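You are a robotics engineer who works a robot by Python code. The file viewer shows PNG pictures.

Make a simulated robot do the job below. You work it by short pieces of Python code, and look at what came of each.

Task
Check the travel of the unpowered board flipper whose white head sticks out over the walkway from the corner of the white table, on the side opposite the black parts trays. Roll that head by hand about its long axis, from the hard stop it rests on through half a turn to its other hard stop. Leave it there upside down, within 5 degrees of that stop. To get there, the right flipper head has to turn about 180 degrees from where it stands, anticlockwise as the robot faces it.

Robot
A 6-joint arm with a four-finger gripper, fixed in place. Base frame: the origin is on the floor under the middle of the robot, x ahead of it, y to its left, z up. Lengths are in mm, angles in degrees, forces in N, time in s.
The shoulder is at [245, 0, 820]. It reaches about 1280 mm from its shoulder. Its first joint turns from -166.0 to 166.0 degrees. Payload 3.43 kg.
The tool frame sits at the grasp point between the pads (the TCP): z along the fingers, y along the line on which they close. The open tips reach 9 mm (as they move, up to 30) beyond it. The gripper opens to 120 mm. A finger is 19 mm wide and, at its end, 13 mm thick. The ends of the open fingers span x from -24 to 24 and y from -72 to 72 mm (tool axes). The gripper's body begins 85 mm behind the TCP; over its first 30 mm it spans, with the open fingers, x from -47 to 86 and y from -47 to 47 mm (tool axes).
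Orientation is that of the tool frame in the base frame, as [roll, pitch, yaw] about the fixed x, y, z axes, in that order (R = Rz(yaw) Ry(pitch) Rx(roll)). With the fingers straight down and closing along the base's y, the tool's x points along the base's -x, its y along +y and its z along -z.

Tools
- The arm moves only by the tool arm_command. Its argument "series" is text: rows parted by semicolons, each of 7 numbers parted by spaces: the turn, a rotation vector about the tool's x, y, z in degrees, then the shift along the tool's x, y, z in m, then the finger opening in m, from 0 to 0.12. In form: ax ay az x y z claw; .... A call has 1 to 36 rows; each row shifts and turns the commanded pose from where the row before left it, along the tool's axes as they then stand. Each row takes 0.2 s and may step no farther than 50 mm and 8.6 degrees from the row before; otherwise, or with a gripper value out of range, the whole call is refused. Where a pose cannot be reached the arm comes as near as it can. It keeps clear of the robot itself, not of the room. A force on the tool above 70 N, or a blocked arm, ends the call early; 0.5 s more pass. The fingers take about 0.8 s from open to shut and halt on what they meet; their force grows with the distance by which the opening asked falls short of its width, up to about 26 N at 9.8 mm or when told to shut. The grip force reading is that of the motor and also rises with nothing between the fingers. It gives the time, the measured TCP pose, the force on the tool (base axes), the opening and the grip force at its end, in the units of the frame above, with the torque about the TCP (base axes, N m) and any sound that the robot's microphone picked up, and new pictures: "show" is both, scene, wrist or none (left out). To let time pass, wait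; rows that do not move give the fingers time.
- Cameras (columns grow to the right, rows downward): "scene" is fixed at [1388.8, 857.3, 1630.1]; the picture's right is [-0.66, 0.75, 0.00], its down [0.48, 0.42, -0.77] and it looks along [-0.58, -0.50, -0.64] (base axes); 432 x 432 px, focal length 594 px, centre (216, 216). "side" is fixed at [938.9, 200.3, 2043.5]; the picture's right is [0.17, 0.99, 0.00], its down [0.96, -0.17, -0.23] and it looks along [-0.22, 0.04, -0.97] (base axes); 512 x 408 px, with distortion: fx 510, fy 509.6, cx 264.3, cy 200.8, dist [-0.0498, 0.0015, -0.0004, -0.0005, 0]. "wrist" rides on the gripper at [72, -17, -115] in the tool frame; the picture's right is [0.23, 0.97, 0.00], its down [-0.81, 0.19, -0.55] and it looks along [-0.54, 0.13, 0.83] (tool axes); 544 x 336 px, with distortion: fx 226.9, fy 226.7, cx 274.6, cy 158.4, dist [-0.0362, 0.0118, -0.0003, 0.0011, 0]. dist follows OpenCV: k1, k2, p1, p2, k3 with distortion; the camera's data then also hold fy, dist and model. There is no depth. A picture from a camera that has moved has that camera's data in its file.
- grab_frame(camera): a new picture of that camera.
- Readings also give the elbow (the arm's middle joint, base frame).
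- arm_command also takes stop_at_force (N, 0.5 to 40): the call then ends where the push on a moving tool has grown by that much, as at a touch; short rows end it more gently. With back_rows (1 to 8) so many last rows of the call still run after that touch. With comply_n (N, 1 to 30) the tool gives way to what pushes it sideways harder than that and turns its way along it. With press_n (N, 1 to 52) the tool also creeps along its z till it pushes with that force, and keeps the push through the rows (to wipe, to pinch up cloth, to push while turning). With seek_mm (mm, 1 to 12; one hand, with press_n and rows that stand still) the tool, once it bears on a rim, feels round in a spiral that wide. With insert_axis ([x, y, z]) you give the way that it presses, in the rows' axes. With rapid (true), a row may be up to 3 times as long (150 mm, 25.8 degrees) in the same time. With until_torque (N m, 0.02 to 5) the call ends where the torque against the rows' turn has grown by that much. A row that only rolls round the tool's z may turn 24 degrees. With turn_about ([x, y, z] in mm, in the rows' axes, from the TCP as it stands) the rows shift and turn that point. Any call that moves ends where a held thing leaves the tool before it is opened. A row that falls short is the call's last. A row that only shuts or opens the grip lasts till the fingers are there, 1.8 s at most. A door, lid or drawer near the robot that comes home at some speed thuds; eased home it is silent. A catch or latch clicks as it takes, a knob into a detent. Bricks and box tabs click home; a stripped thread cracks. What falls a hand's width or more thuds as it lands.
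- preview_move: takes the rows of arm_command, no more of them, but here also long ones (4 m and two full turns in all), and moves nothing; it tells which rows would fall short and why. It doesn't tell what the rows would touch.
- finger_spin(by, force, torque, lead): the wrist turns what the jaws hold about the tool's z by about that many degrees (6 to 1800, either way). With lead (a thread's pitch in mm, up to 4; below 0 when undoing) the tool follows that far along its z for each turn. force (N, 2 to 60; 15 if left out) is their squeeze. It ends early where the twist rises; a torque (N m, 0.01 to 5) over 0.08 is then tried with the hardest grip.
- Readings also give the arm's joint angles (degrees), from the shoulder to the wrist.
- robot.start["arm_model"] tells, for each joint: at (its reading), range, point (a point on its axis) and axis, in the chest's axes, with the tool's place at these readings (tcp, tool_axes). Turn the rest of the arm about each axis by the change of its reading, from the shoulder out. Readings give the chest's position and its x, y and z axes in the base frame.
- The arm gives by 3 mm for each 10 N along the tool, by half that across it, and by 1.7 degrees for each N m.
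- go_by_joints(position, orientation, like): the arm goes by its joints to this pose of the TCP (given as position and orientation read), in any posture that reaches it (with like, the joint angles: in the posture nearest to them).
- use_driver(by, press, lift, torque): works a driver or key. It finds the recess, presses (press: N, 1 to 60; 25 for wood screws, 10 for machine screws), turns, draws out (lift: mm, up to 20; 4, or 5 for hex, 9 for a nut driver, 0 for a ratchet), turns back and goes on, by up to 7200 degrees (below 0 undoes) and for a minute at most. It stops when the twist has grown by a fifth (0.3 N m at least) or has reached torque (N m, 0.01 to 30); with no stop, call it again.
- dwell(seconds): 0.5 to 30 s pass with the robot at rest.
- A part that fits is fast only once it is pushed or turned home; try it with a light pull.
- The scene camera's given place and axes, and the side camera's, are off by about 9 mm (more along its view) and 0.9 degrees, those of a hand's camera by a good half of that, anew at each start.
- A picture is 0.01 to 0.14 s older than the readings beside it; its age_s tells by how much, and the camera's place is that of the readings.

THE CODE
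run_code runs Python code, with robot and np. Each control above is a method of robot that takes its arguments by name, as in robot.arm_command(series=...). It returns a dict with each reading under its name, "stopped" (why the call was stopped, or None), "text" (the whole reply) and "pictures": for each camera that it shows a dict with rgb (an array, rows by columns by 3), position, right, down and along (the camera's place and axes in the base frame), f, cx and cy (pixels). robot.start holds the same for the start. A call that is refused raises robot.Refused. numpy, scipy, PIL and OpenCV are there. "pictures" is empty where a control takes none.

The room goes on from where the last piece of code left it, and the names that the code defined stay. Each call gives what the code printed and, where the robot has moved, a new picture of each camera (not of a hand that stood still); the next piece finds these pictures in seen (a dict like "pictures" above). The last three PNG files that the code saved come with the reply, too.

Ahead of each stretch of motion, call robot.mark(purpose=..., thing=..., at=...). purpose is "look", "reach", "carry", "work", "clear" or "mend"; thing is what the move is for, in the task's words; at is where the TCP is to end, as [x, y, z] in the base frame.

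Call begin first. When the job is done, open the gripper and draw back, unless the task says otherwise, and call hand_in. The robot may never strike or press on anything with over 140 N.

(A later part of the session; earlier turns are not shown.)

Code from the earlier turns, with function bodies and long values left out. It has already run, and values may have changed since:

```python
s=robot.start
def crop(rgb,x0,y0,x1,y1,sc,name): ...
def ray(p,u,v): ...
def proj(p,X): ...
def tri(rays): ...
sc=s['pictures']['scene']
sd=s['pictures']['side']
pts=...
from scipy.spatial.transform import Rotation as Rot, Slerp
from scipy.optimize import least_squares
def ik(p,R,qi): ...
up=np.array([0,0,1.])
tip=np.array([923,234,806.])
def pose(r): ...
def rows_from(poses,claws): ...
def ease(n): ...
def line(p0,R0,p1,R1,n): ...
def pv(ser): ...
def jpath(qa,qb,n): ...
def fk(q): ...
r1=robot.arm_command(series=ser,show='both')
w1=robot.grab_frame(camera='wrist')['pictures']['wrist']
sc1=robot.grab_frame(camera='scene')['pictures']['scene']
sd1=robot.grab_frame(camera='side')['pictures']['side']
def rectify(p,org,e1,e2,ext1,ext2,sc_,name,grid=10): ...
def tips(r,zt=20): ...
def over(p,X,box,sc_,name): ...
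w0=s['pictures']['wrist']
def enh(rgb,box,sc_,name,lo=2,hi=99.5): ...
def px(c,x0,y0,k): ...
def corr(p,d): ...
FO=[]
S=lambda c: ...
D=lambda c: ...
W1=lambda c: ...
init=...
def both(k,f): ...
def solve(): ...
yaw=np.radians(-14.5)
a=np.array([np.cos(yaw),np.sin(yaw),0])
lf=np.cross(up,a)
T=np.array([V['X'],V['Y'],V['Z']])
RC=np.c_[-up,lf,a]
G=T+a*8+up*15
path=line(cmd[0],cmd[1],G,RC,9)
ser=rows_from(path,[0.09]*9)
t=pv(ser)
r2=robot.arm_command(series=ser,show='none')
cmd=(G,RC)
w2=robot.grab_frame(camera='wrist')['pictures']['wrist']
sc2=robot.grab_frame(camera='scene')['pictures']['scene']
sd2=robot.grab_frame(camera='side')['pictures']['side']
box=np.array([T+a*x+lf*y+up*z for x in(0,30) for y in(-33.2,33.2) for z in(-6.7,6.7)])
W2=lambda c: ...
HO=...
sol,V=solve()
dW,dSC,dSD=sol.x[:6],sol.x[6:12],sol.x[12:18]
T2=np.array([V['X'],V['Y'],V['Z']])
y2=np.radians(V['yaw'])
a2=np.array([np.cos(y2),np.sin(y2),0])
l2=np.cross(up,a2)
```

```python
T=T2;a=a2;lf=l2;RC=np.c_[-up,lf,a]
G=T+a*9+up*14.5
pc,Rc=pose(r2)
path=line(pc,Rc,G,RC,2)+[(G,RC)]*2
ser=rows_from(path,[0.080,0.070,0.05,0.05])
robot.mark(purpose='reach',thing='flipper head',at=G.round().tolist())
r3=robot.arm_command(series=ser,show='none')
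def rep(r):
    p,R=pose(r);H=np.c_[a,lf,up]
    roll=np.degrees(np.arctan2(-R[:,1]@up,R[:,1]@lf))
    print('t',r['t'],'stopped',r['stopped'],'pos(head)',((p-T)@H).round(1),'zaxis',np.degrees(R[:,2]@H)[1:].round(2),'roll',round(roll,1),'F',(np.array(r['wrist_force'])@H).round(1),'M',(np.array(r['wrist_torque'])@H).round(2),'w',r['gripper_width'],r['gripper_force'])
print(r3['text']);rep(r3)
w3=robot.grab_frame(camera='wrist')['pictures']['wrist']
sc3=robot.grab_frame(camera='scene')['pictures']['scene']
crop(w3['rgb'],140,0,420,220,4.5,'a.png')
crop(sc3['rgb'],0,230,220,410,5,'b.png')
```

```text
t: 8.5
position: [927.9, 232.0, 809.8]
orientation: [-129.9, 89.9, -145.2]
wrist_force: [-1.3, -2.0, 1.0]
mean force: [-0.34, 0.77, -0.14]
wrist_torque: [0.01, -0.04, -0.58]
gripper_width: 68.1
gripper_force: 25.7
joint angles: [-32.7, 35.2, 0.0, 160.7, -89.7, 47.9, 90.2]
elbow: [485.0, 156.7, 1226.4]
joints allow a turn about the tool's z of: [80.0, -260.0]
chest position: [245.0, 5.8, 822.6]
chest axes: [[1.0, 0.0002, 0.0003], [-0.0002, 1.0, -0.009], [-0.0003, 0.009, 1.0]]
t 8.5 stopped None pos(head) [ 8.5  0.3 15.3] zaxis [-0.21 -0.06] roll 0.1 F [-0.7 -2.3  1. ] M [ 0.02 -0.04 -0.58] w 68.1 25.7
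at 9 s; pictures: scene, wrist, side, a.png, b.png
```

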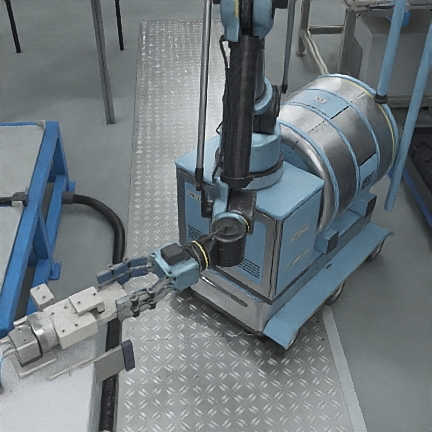

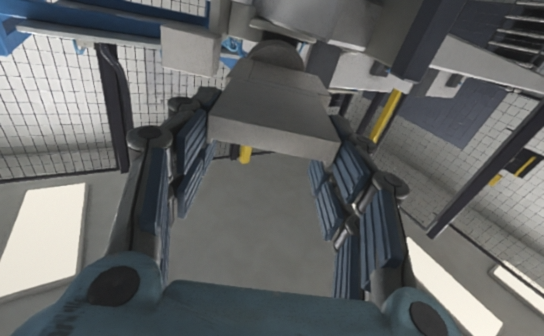

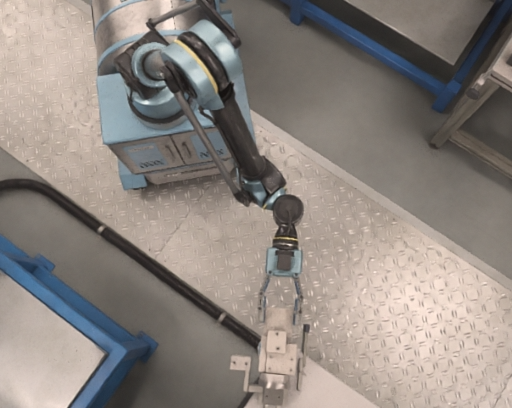

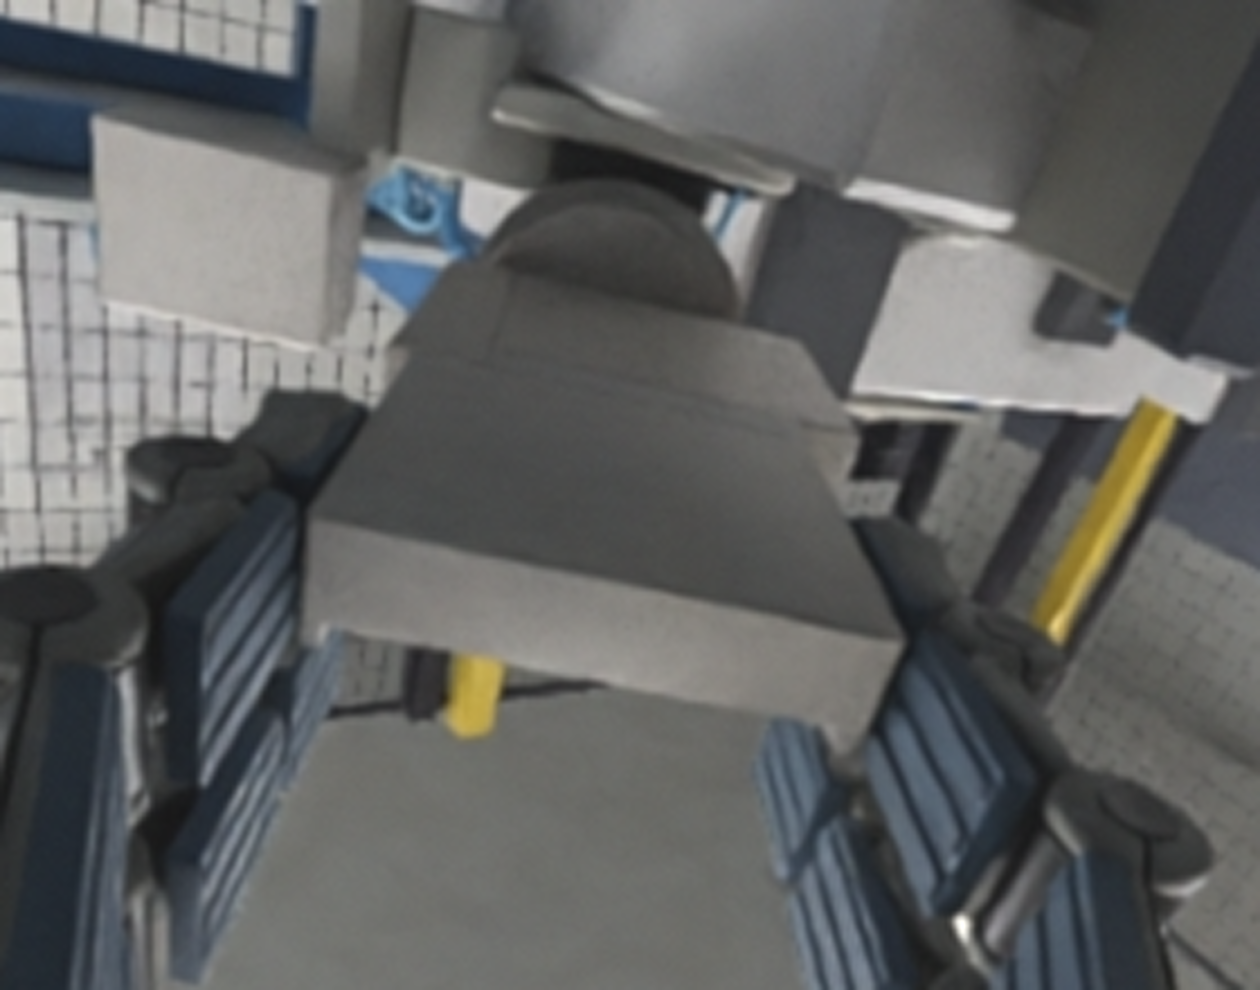

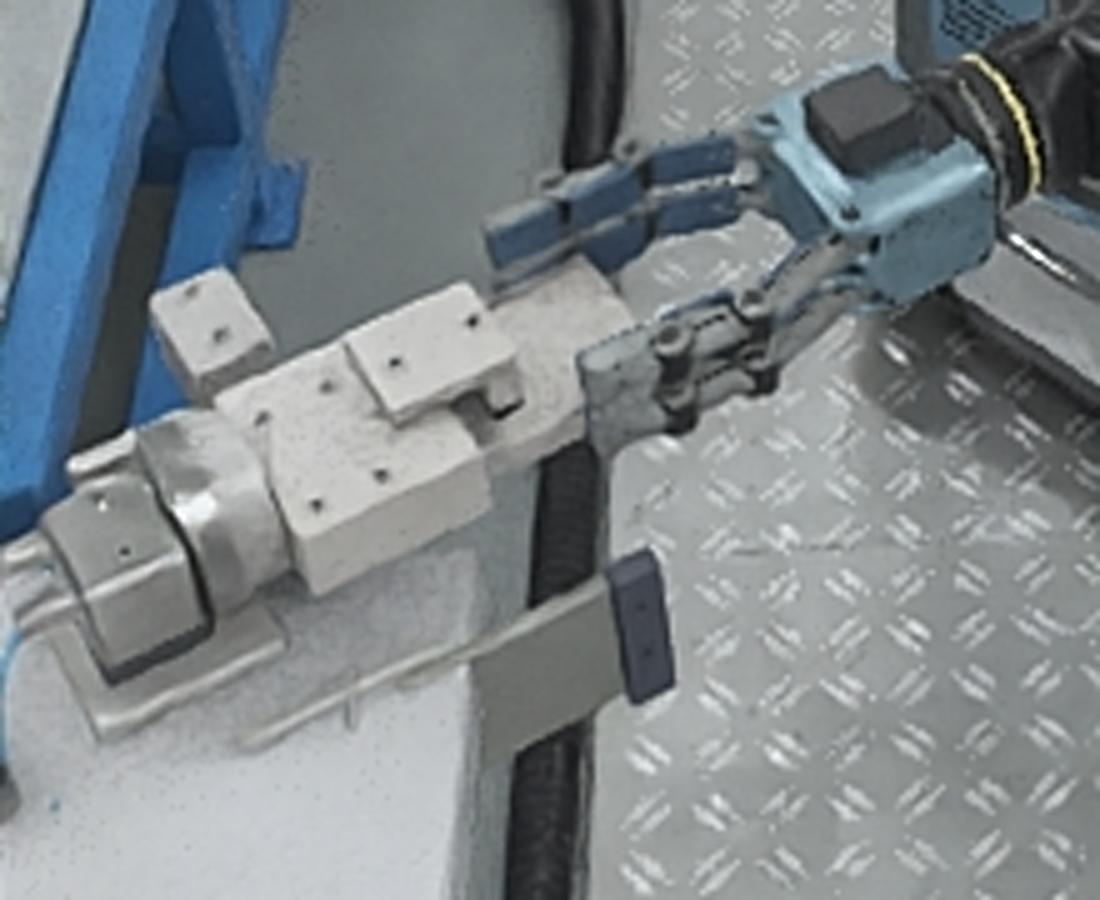

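```python
def roll_rows(r,A0,adir,angs,dp=np.zeros(3),drot=np.zeros(3),claw=0.05):
    p,R=pose(r);ps=[(p,R)];n=len(angs)
    for i,th in enumerate(np.cumsum(angs)):
        u=min(1,(i+1)/3);Q=Rot.from_rotvec(-adir*np.radians(th)).as_matrix()
        ps.append((A0+Q@(p+dp*u-A0),Q@Rot.from_rotvec(np.radians(drot)*u).as_matrix()@R))
    return rows_from(ps,[claw]*n)
A0=T+a*8.5+up*9.5+lf*0.2
ad=Rot.from_euler('z',-0.3,degrees=True).apply(a)
ser=roll_rows(r3,A0,ad,[2,4,6,7,7,7,7,7,7,6],drot=-0.25*up)
endp=A0-up*5.8
robot.mark(purpose='work',thing='flipper head',at=endp.round().tolist())
r4=robot.arm_command(series=ser,until_torque=1.3,show='none')
print(r4['text']);rep(r4)
def look():
    w=robot.grab_frame(camera='wrist')['pictures']['wrist'];c=robot.grab_frame(camera='scene')['pictures']['scene'];d=robot.grab_frame(camera='side')['pictures']['side']
    crop(w['rgb'],140,0,420,220,4.5,'a.png');crop(c['rgb'],0,230,220,410,5,'b.png');crop(d['rgb'],210,260,340,408,7,'c.png');return w,c,d
L4=look()
```

```text
t: 10.9
position: [929.9, 238.7, 804.2]
orientation: [-90.1, 30.1, -105.0]
wrist_force: [2.9, 11.1, 0.1]
wrist_torque: [-0.08, -0.54, -0.27]
gripper_width: 68.1
gripper_force: 26.3
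joint angles: [-33.2, 36.0, 0.0, 160.8, -89.8, 48.1, 30.5]
elbow: [489.8, 161.6, 1220.0]
joints allow a turn about the tool's z of: [140.0, -200.0]
chest position: [245.2, 6.0, 822.5]
chest axes: [[1.0, 0.0002, 0.0], [-0.0002, 1.0, -0.0093], [0.0, 0.0093, 1.0]]
t 10.9 stopped None pos(head) [8.7 7.3 9.7] zaxis [ 0.14 -0.09] roll 59.9 F [-0.1 11.5  0.1] M [ 0.06 -0.54 -0.27] w 68.1 26.3
at 11 s; pictures: scene, wrist, side, a.png, b.png, c.png
```

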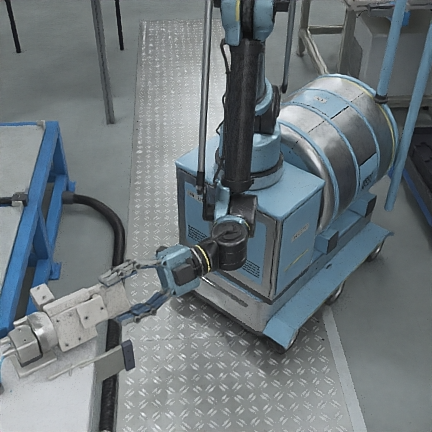

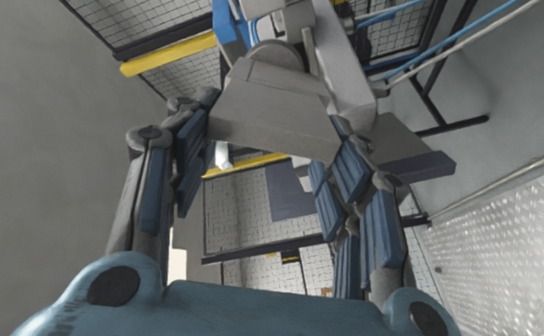

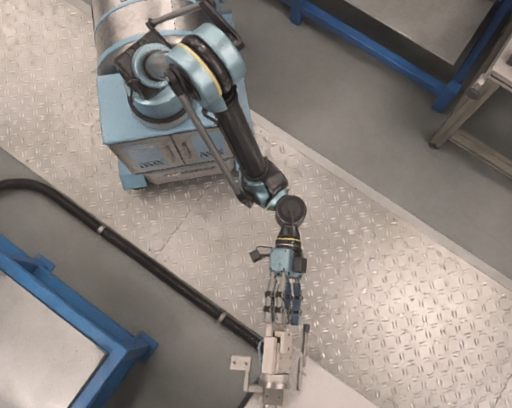

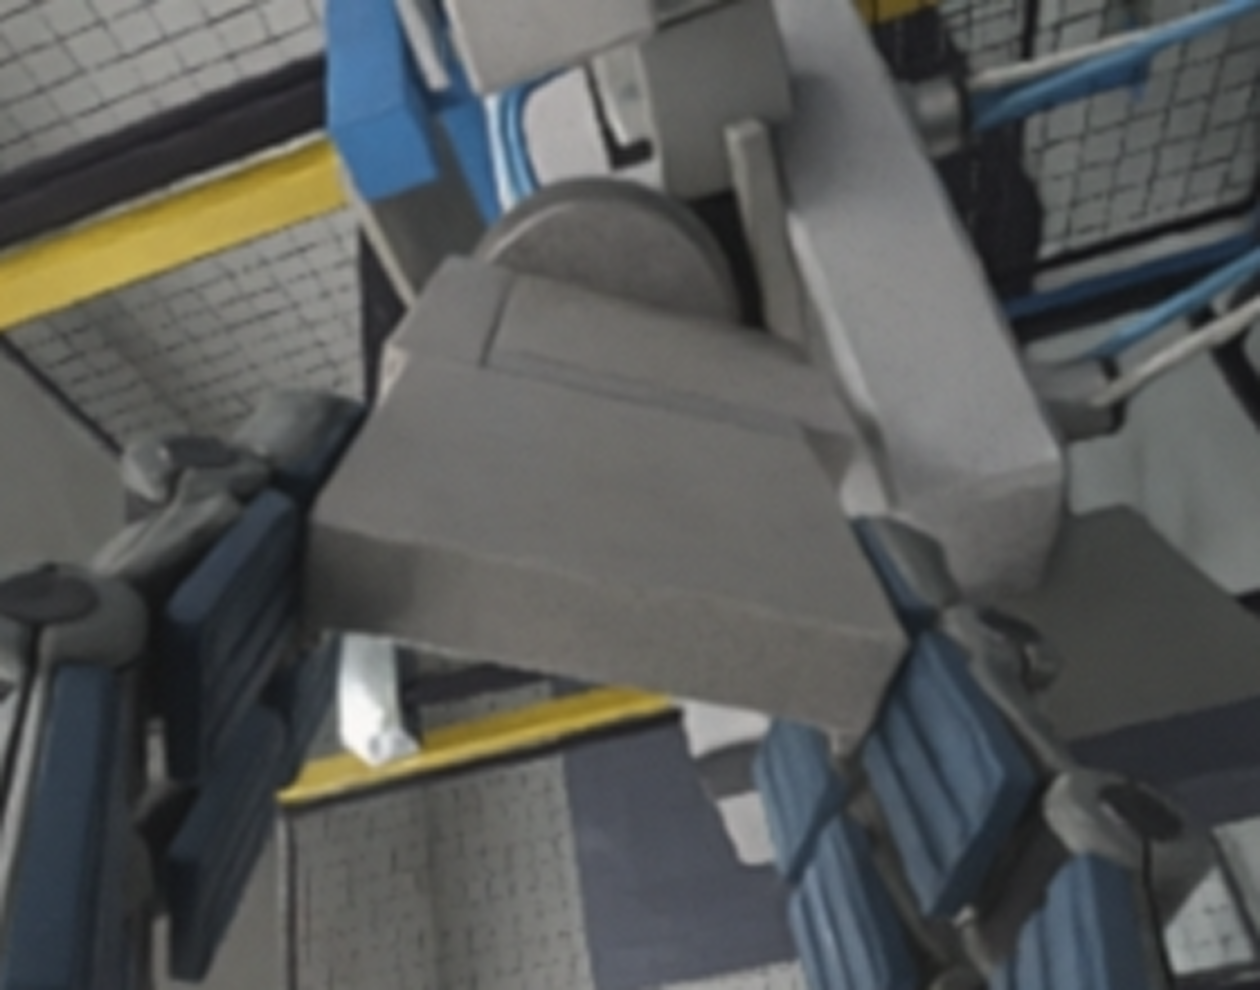

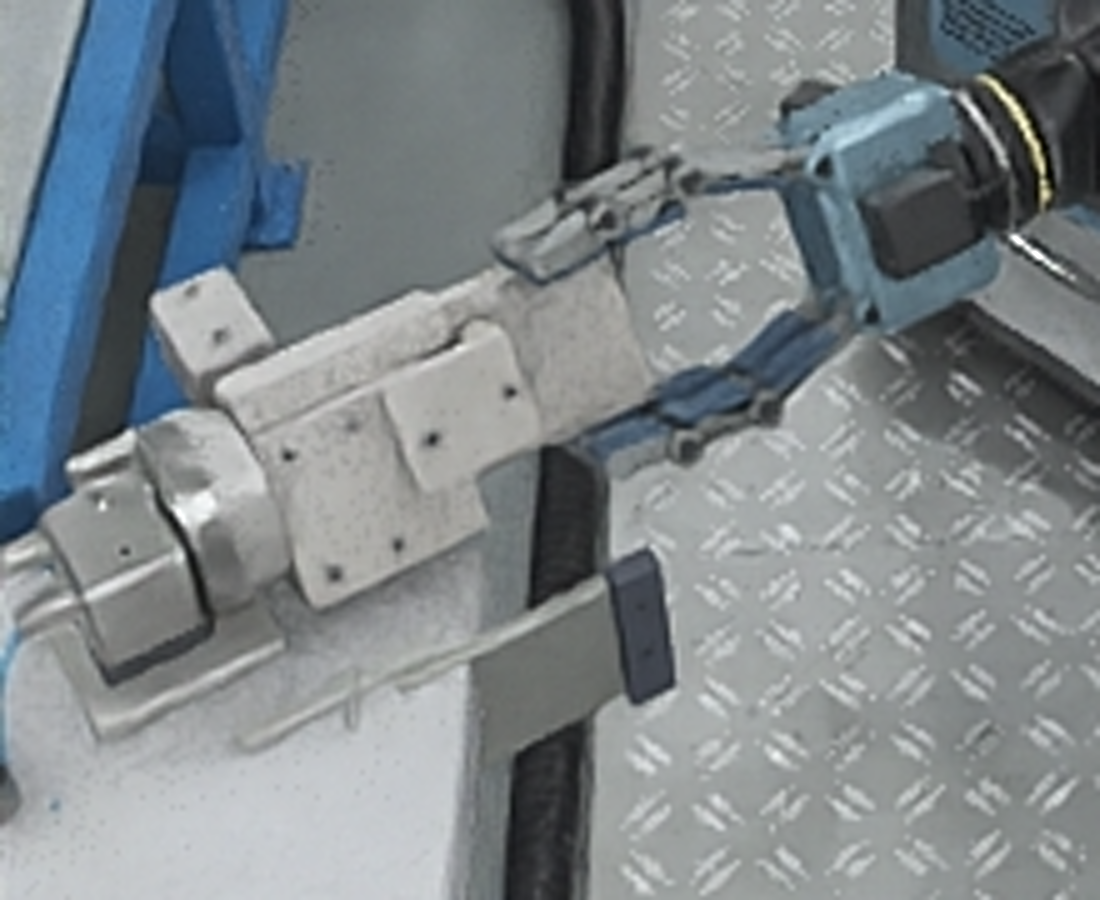

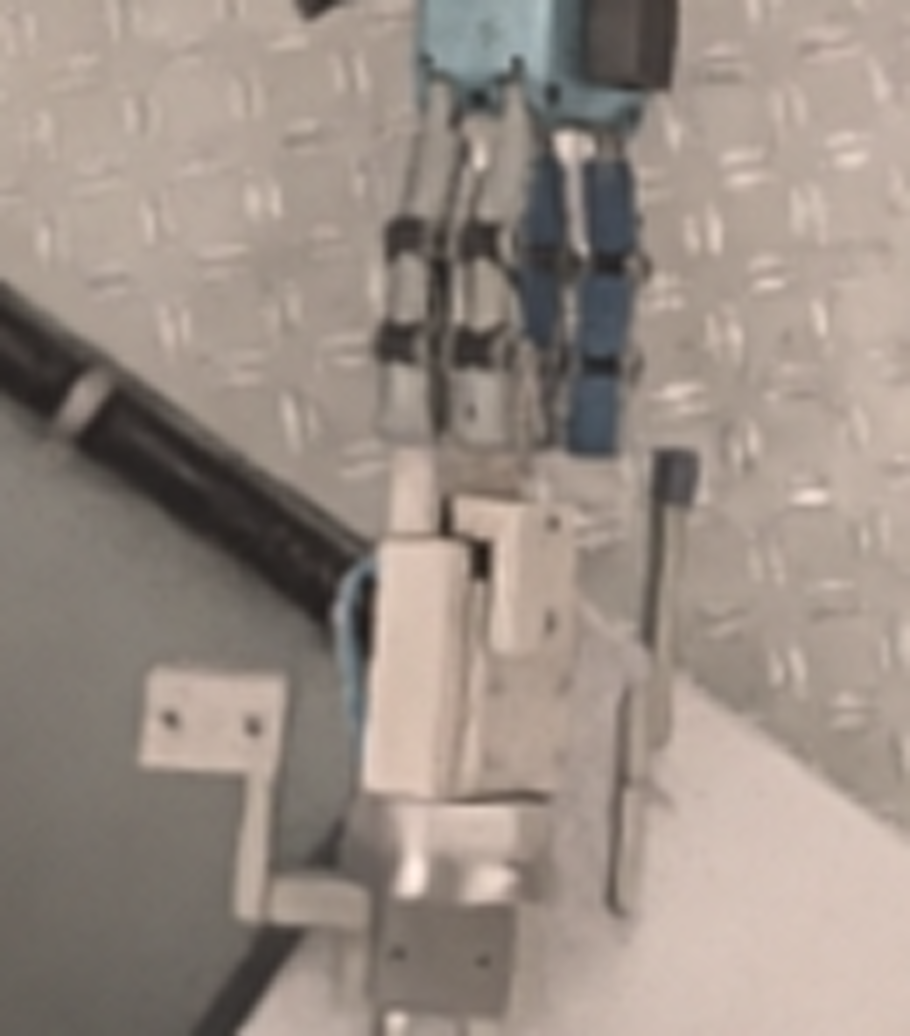

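```python
A0=T+a*8.5+up*7.0-lf*0.4
angs=[3,5,7]+[8]*11+[5,4,2,1.5]+[0.9]*13
ser=roll_rows(r4,A0,a,angs,dp=1.2*lf-0.7*up)
robot.mark(purpose='work',thing='flipper head',at=(A0-up*8.3).round().tolist())
r5=robot.arm_command(series=ser,until_torque=0.5,show='none')
print(r5['text']);rep(r5)
L5=look()
```

```text
t: 17.0
position: [929.4, 231.2, 792.1]
orientation: [88.9, -88.1, 76.8]
wrist_force: [2.2, 4.7, 0.0]
wrist_torque: [0.07, 0.15, 0.51]
gripper_width: 68.4
gripper_force: 25.5
joint angles: [-32.4, 37.4, 0.0, 163.2, -89.9, 46.7, -91.5]
elbow: [499.5, 160.5, 1217.4]
joints allow a turn about the tool's z of: [260.0, -80.0]
chest position: [245.0, 5.9, 822.6]
chest axes: [[1.0, 0.0002, 0.0002], [-0.0002, 1.0, -0.009], [-0.0002, 0.009, 1.0]]
stopped in row 27: the torque grew by the amount asked; the commanded pose is now the measured one
t 17.0 stopped stopped in row 27: the torque grew by the amount asked; the commanded pose is now the measured one pos(head) [10.1 -0.1 -2.4] zaxis [0.79 0.04] roll -178.1 F [0.9 5.1 0. ] M [0.03 0.16 0.51] w 68.4 25.5
at 17 s; pictures: scene, wrist, side, a.png, b.png, c.png
```

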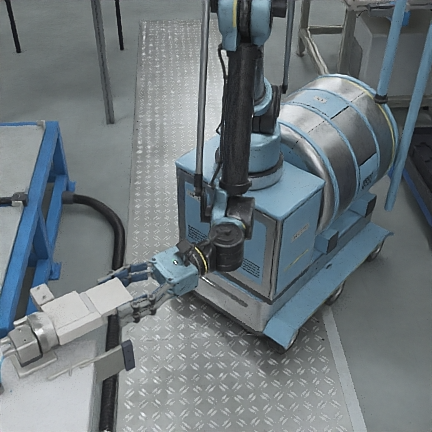

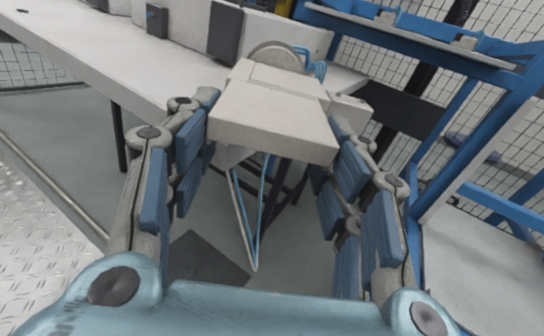

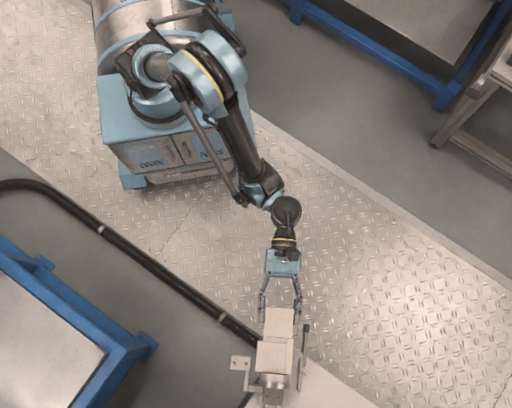

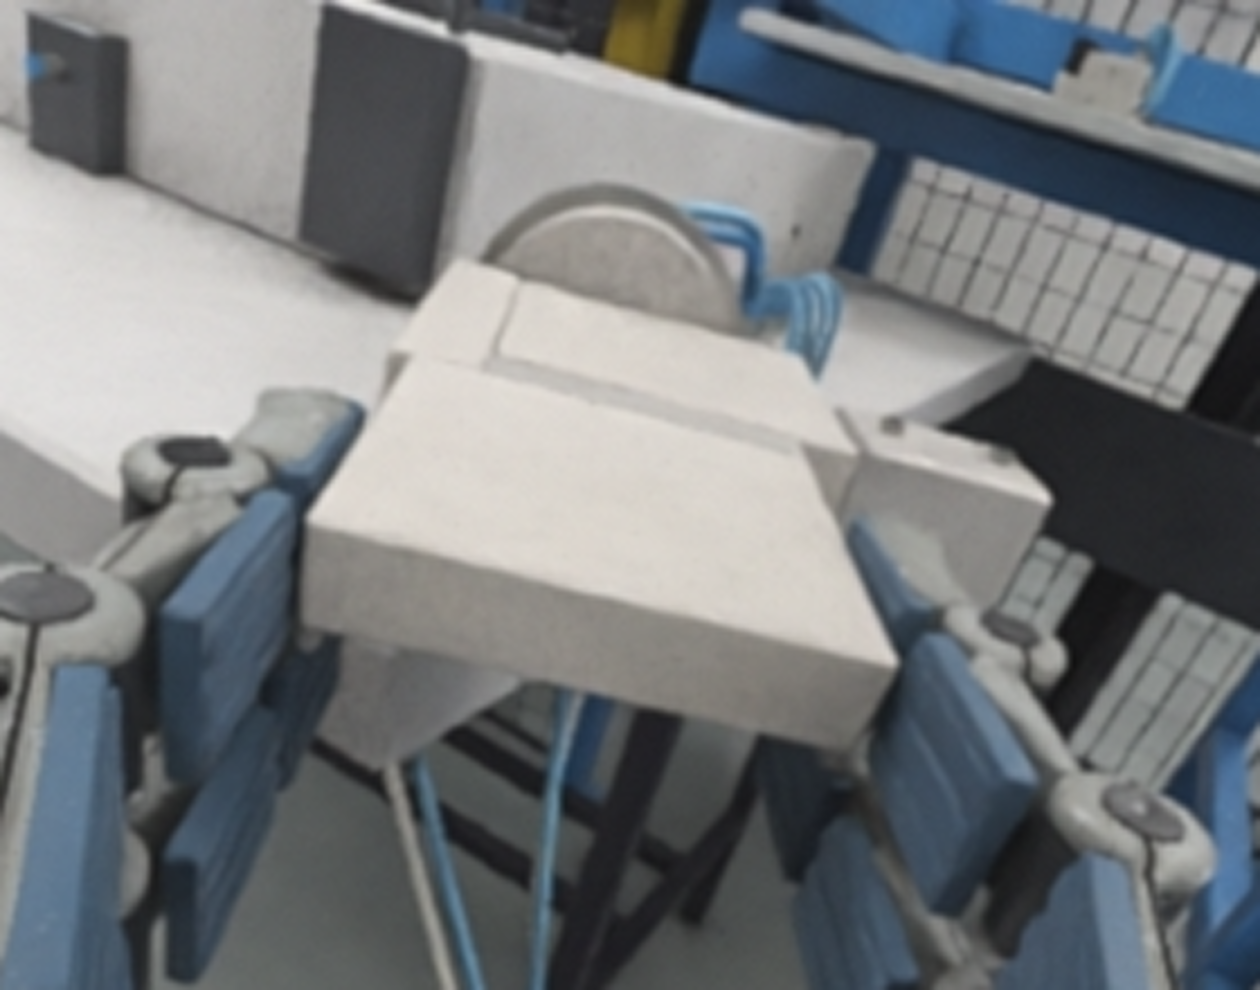

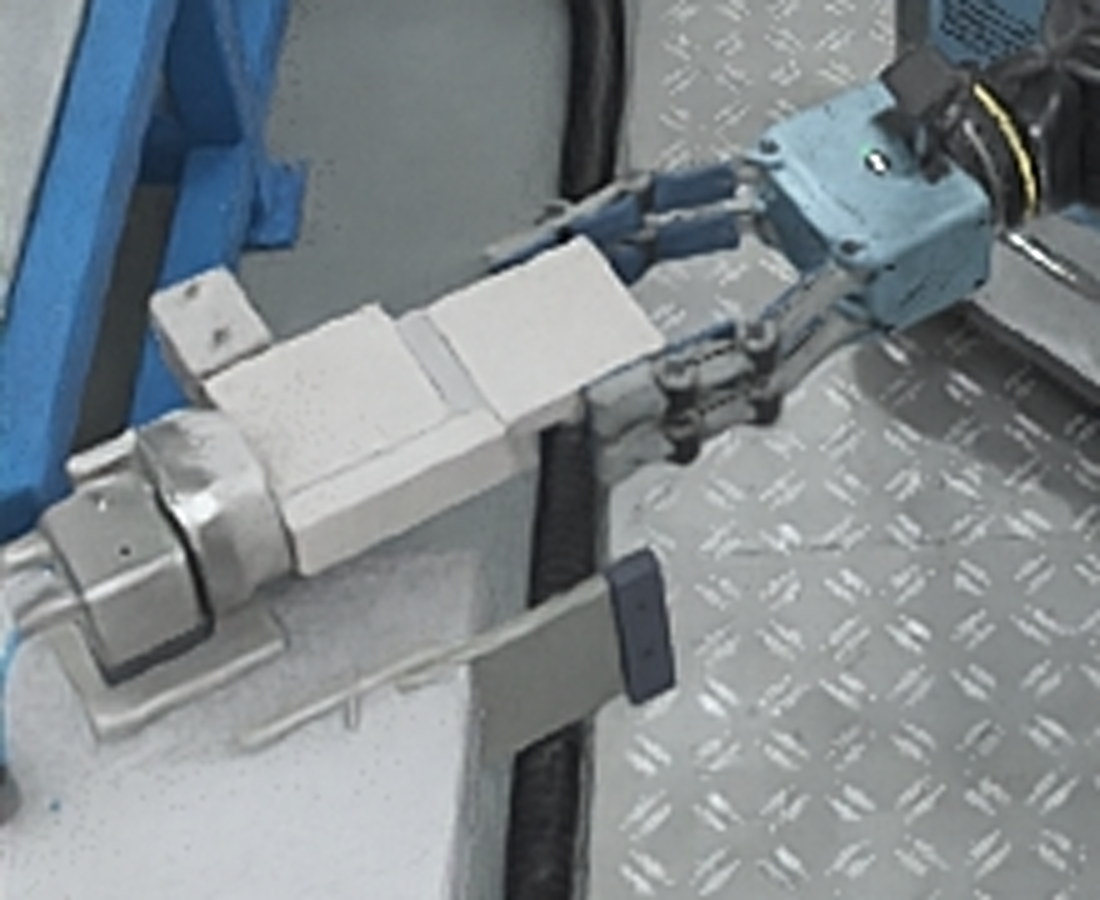

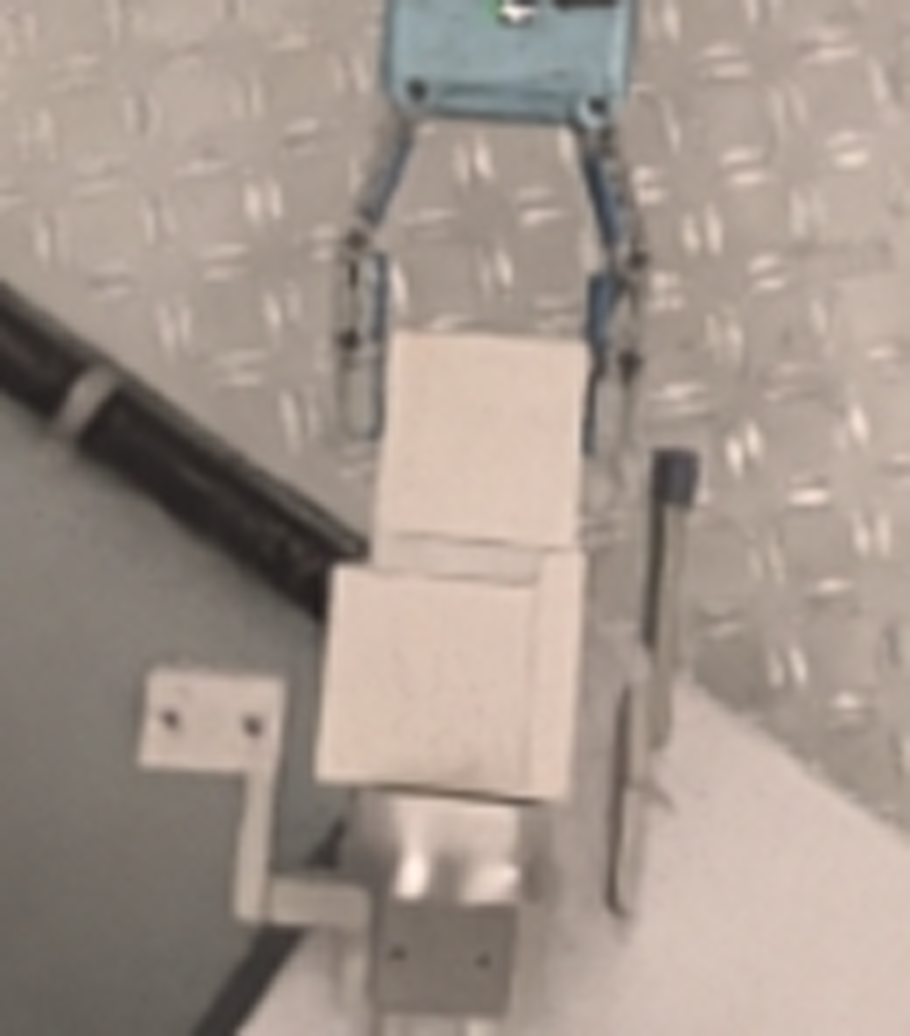

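```python
pc,Rc=pose(r5)
out=pc-a*110+up*35
Rout=Rot.from_rotvec(lf*np.radians(6)).as_matrix()@Rc
sl=Slerp([0,1],Rot.from_matrix([Rc,Rout]))
path=[(pc,Rc),(pc,Rc)]+[(pc-a*110*u+up*35*u*u,sl(u*u).as_matrix()) for u in ease(8)[1:]]
ser=rows_from(path,[0.088]*9)
t=pv(ser);print(t);assert 'every row' in t
robot.mark(purpose='clear',thing='flipper head',at=out.round().tolist())
r6=robot.arm_command(series=ser,show='none')
print(r6['text']);rep(r6)
L6=look()
rectify(corr(L6[0],dW),T+up*13,-lf,-up,(-80,80),(-70,50),7,'a.png')
```

```text
every row is in reach
t: 19.9
position: [821.9, 259.0, 827.4]
orientation: [165.6, -83.7, 0.1]
wrist_force: [0.7, -0.2, 0.3]
wrist_torque: [0.03, -0.01, 0.01]
gripper_width: 88.5
gripper_force: 0.0
joint angles: [-42.4, 25.3, 0.0, 160.0, -82.5, 57.0, -95.2]
elbow: [401.3, 142.9, 1269.8]
joints allow a turn about the tool's z of: [260.0, -70.0]
chest position: [244.9, 5.8, 822.6]
chest axes: [[1.0, 0.0001, 0.0003], [-0.0001, 1.0, -0.009], [-0.0003, 0.009, 1.0]]
t 19.9 stopped None pos(head) [-100.9   -1.2   32.9] zaxis [ 0.7  -6.09] roll -178.4 F [ 0.7 -0.   0.3] M [ 0.03 -0.    0.01] w 88.5 0.0
at 20 s; pictures: scene, wrist, side, b.png, c.png, a.png
```

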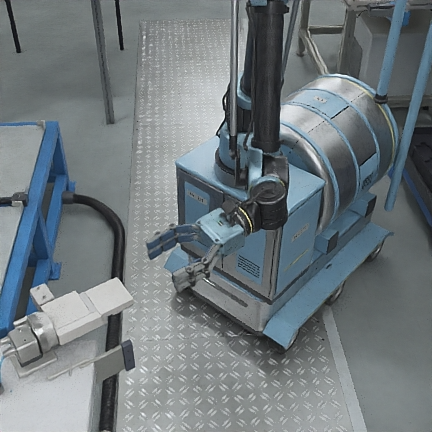

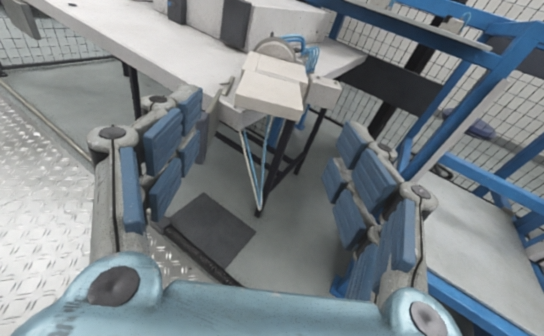

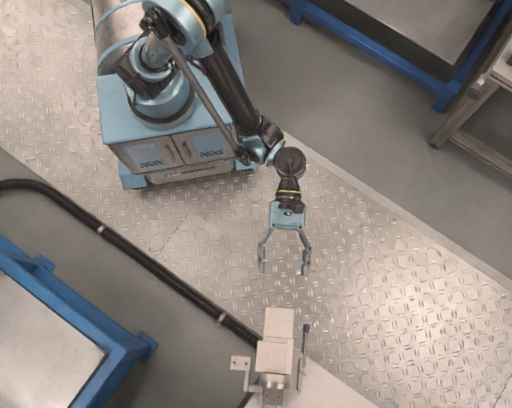

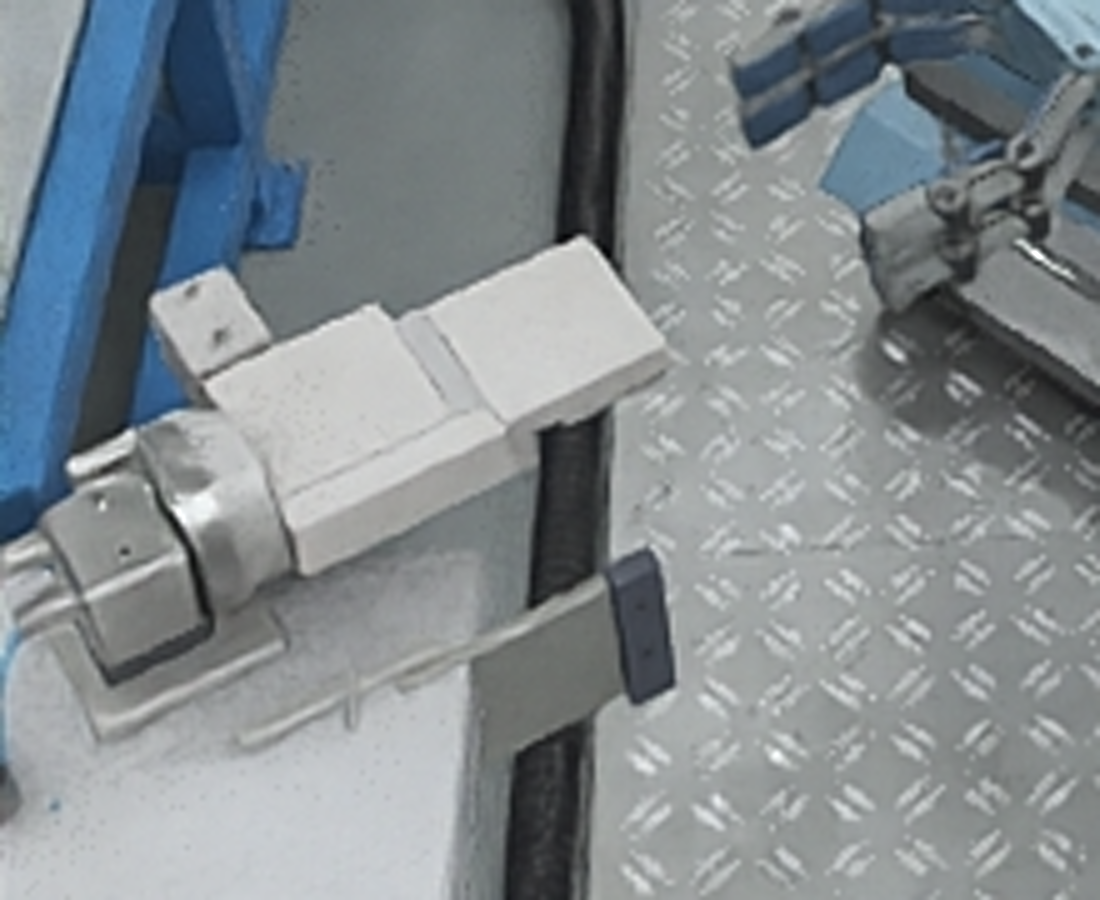

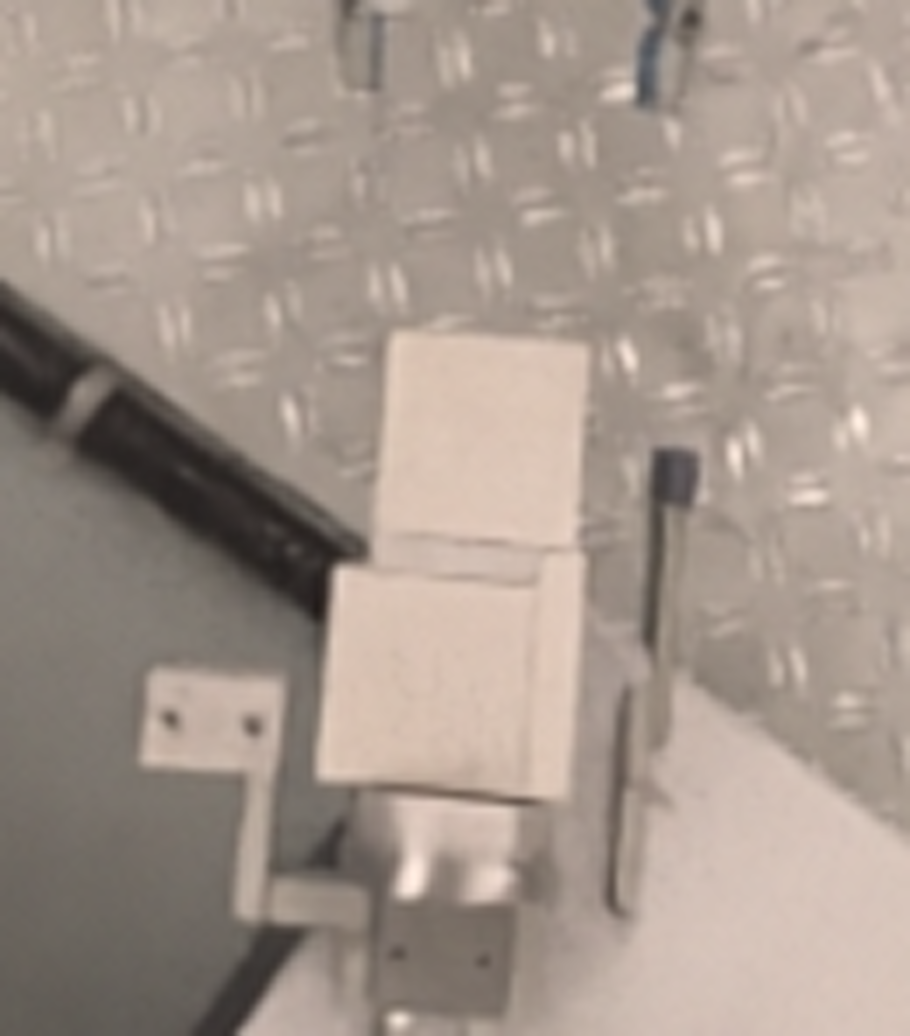

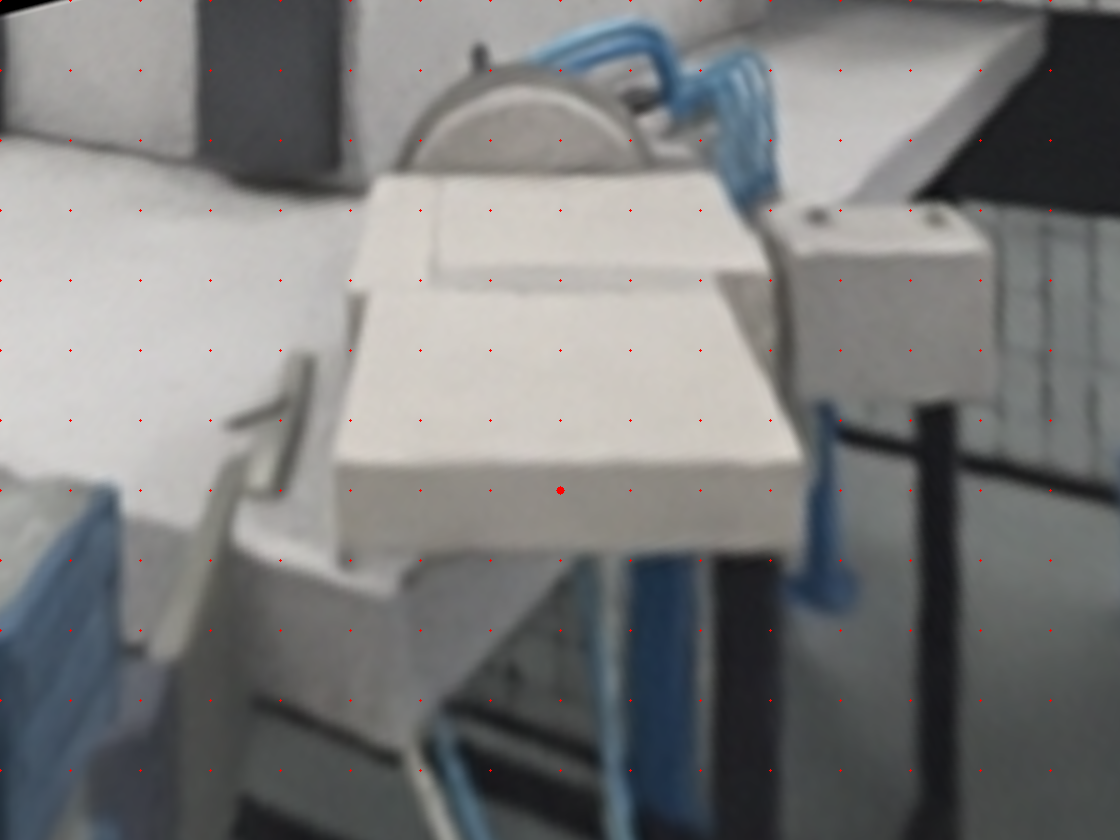

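Request:
hand_in()

```text
Handed in.
```

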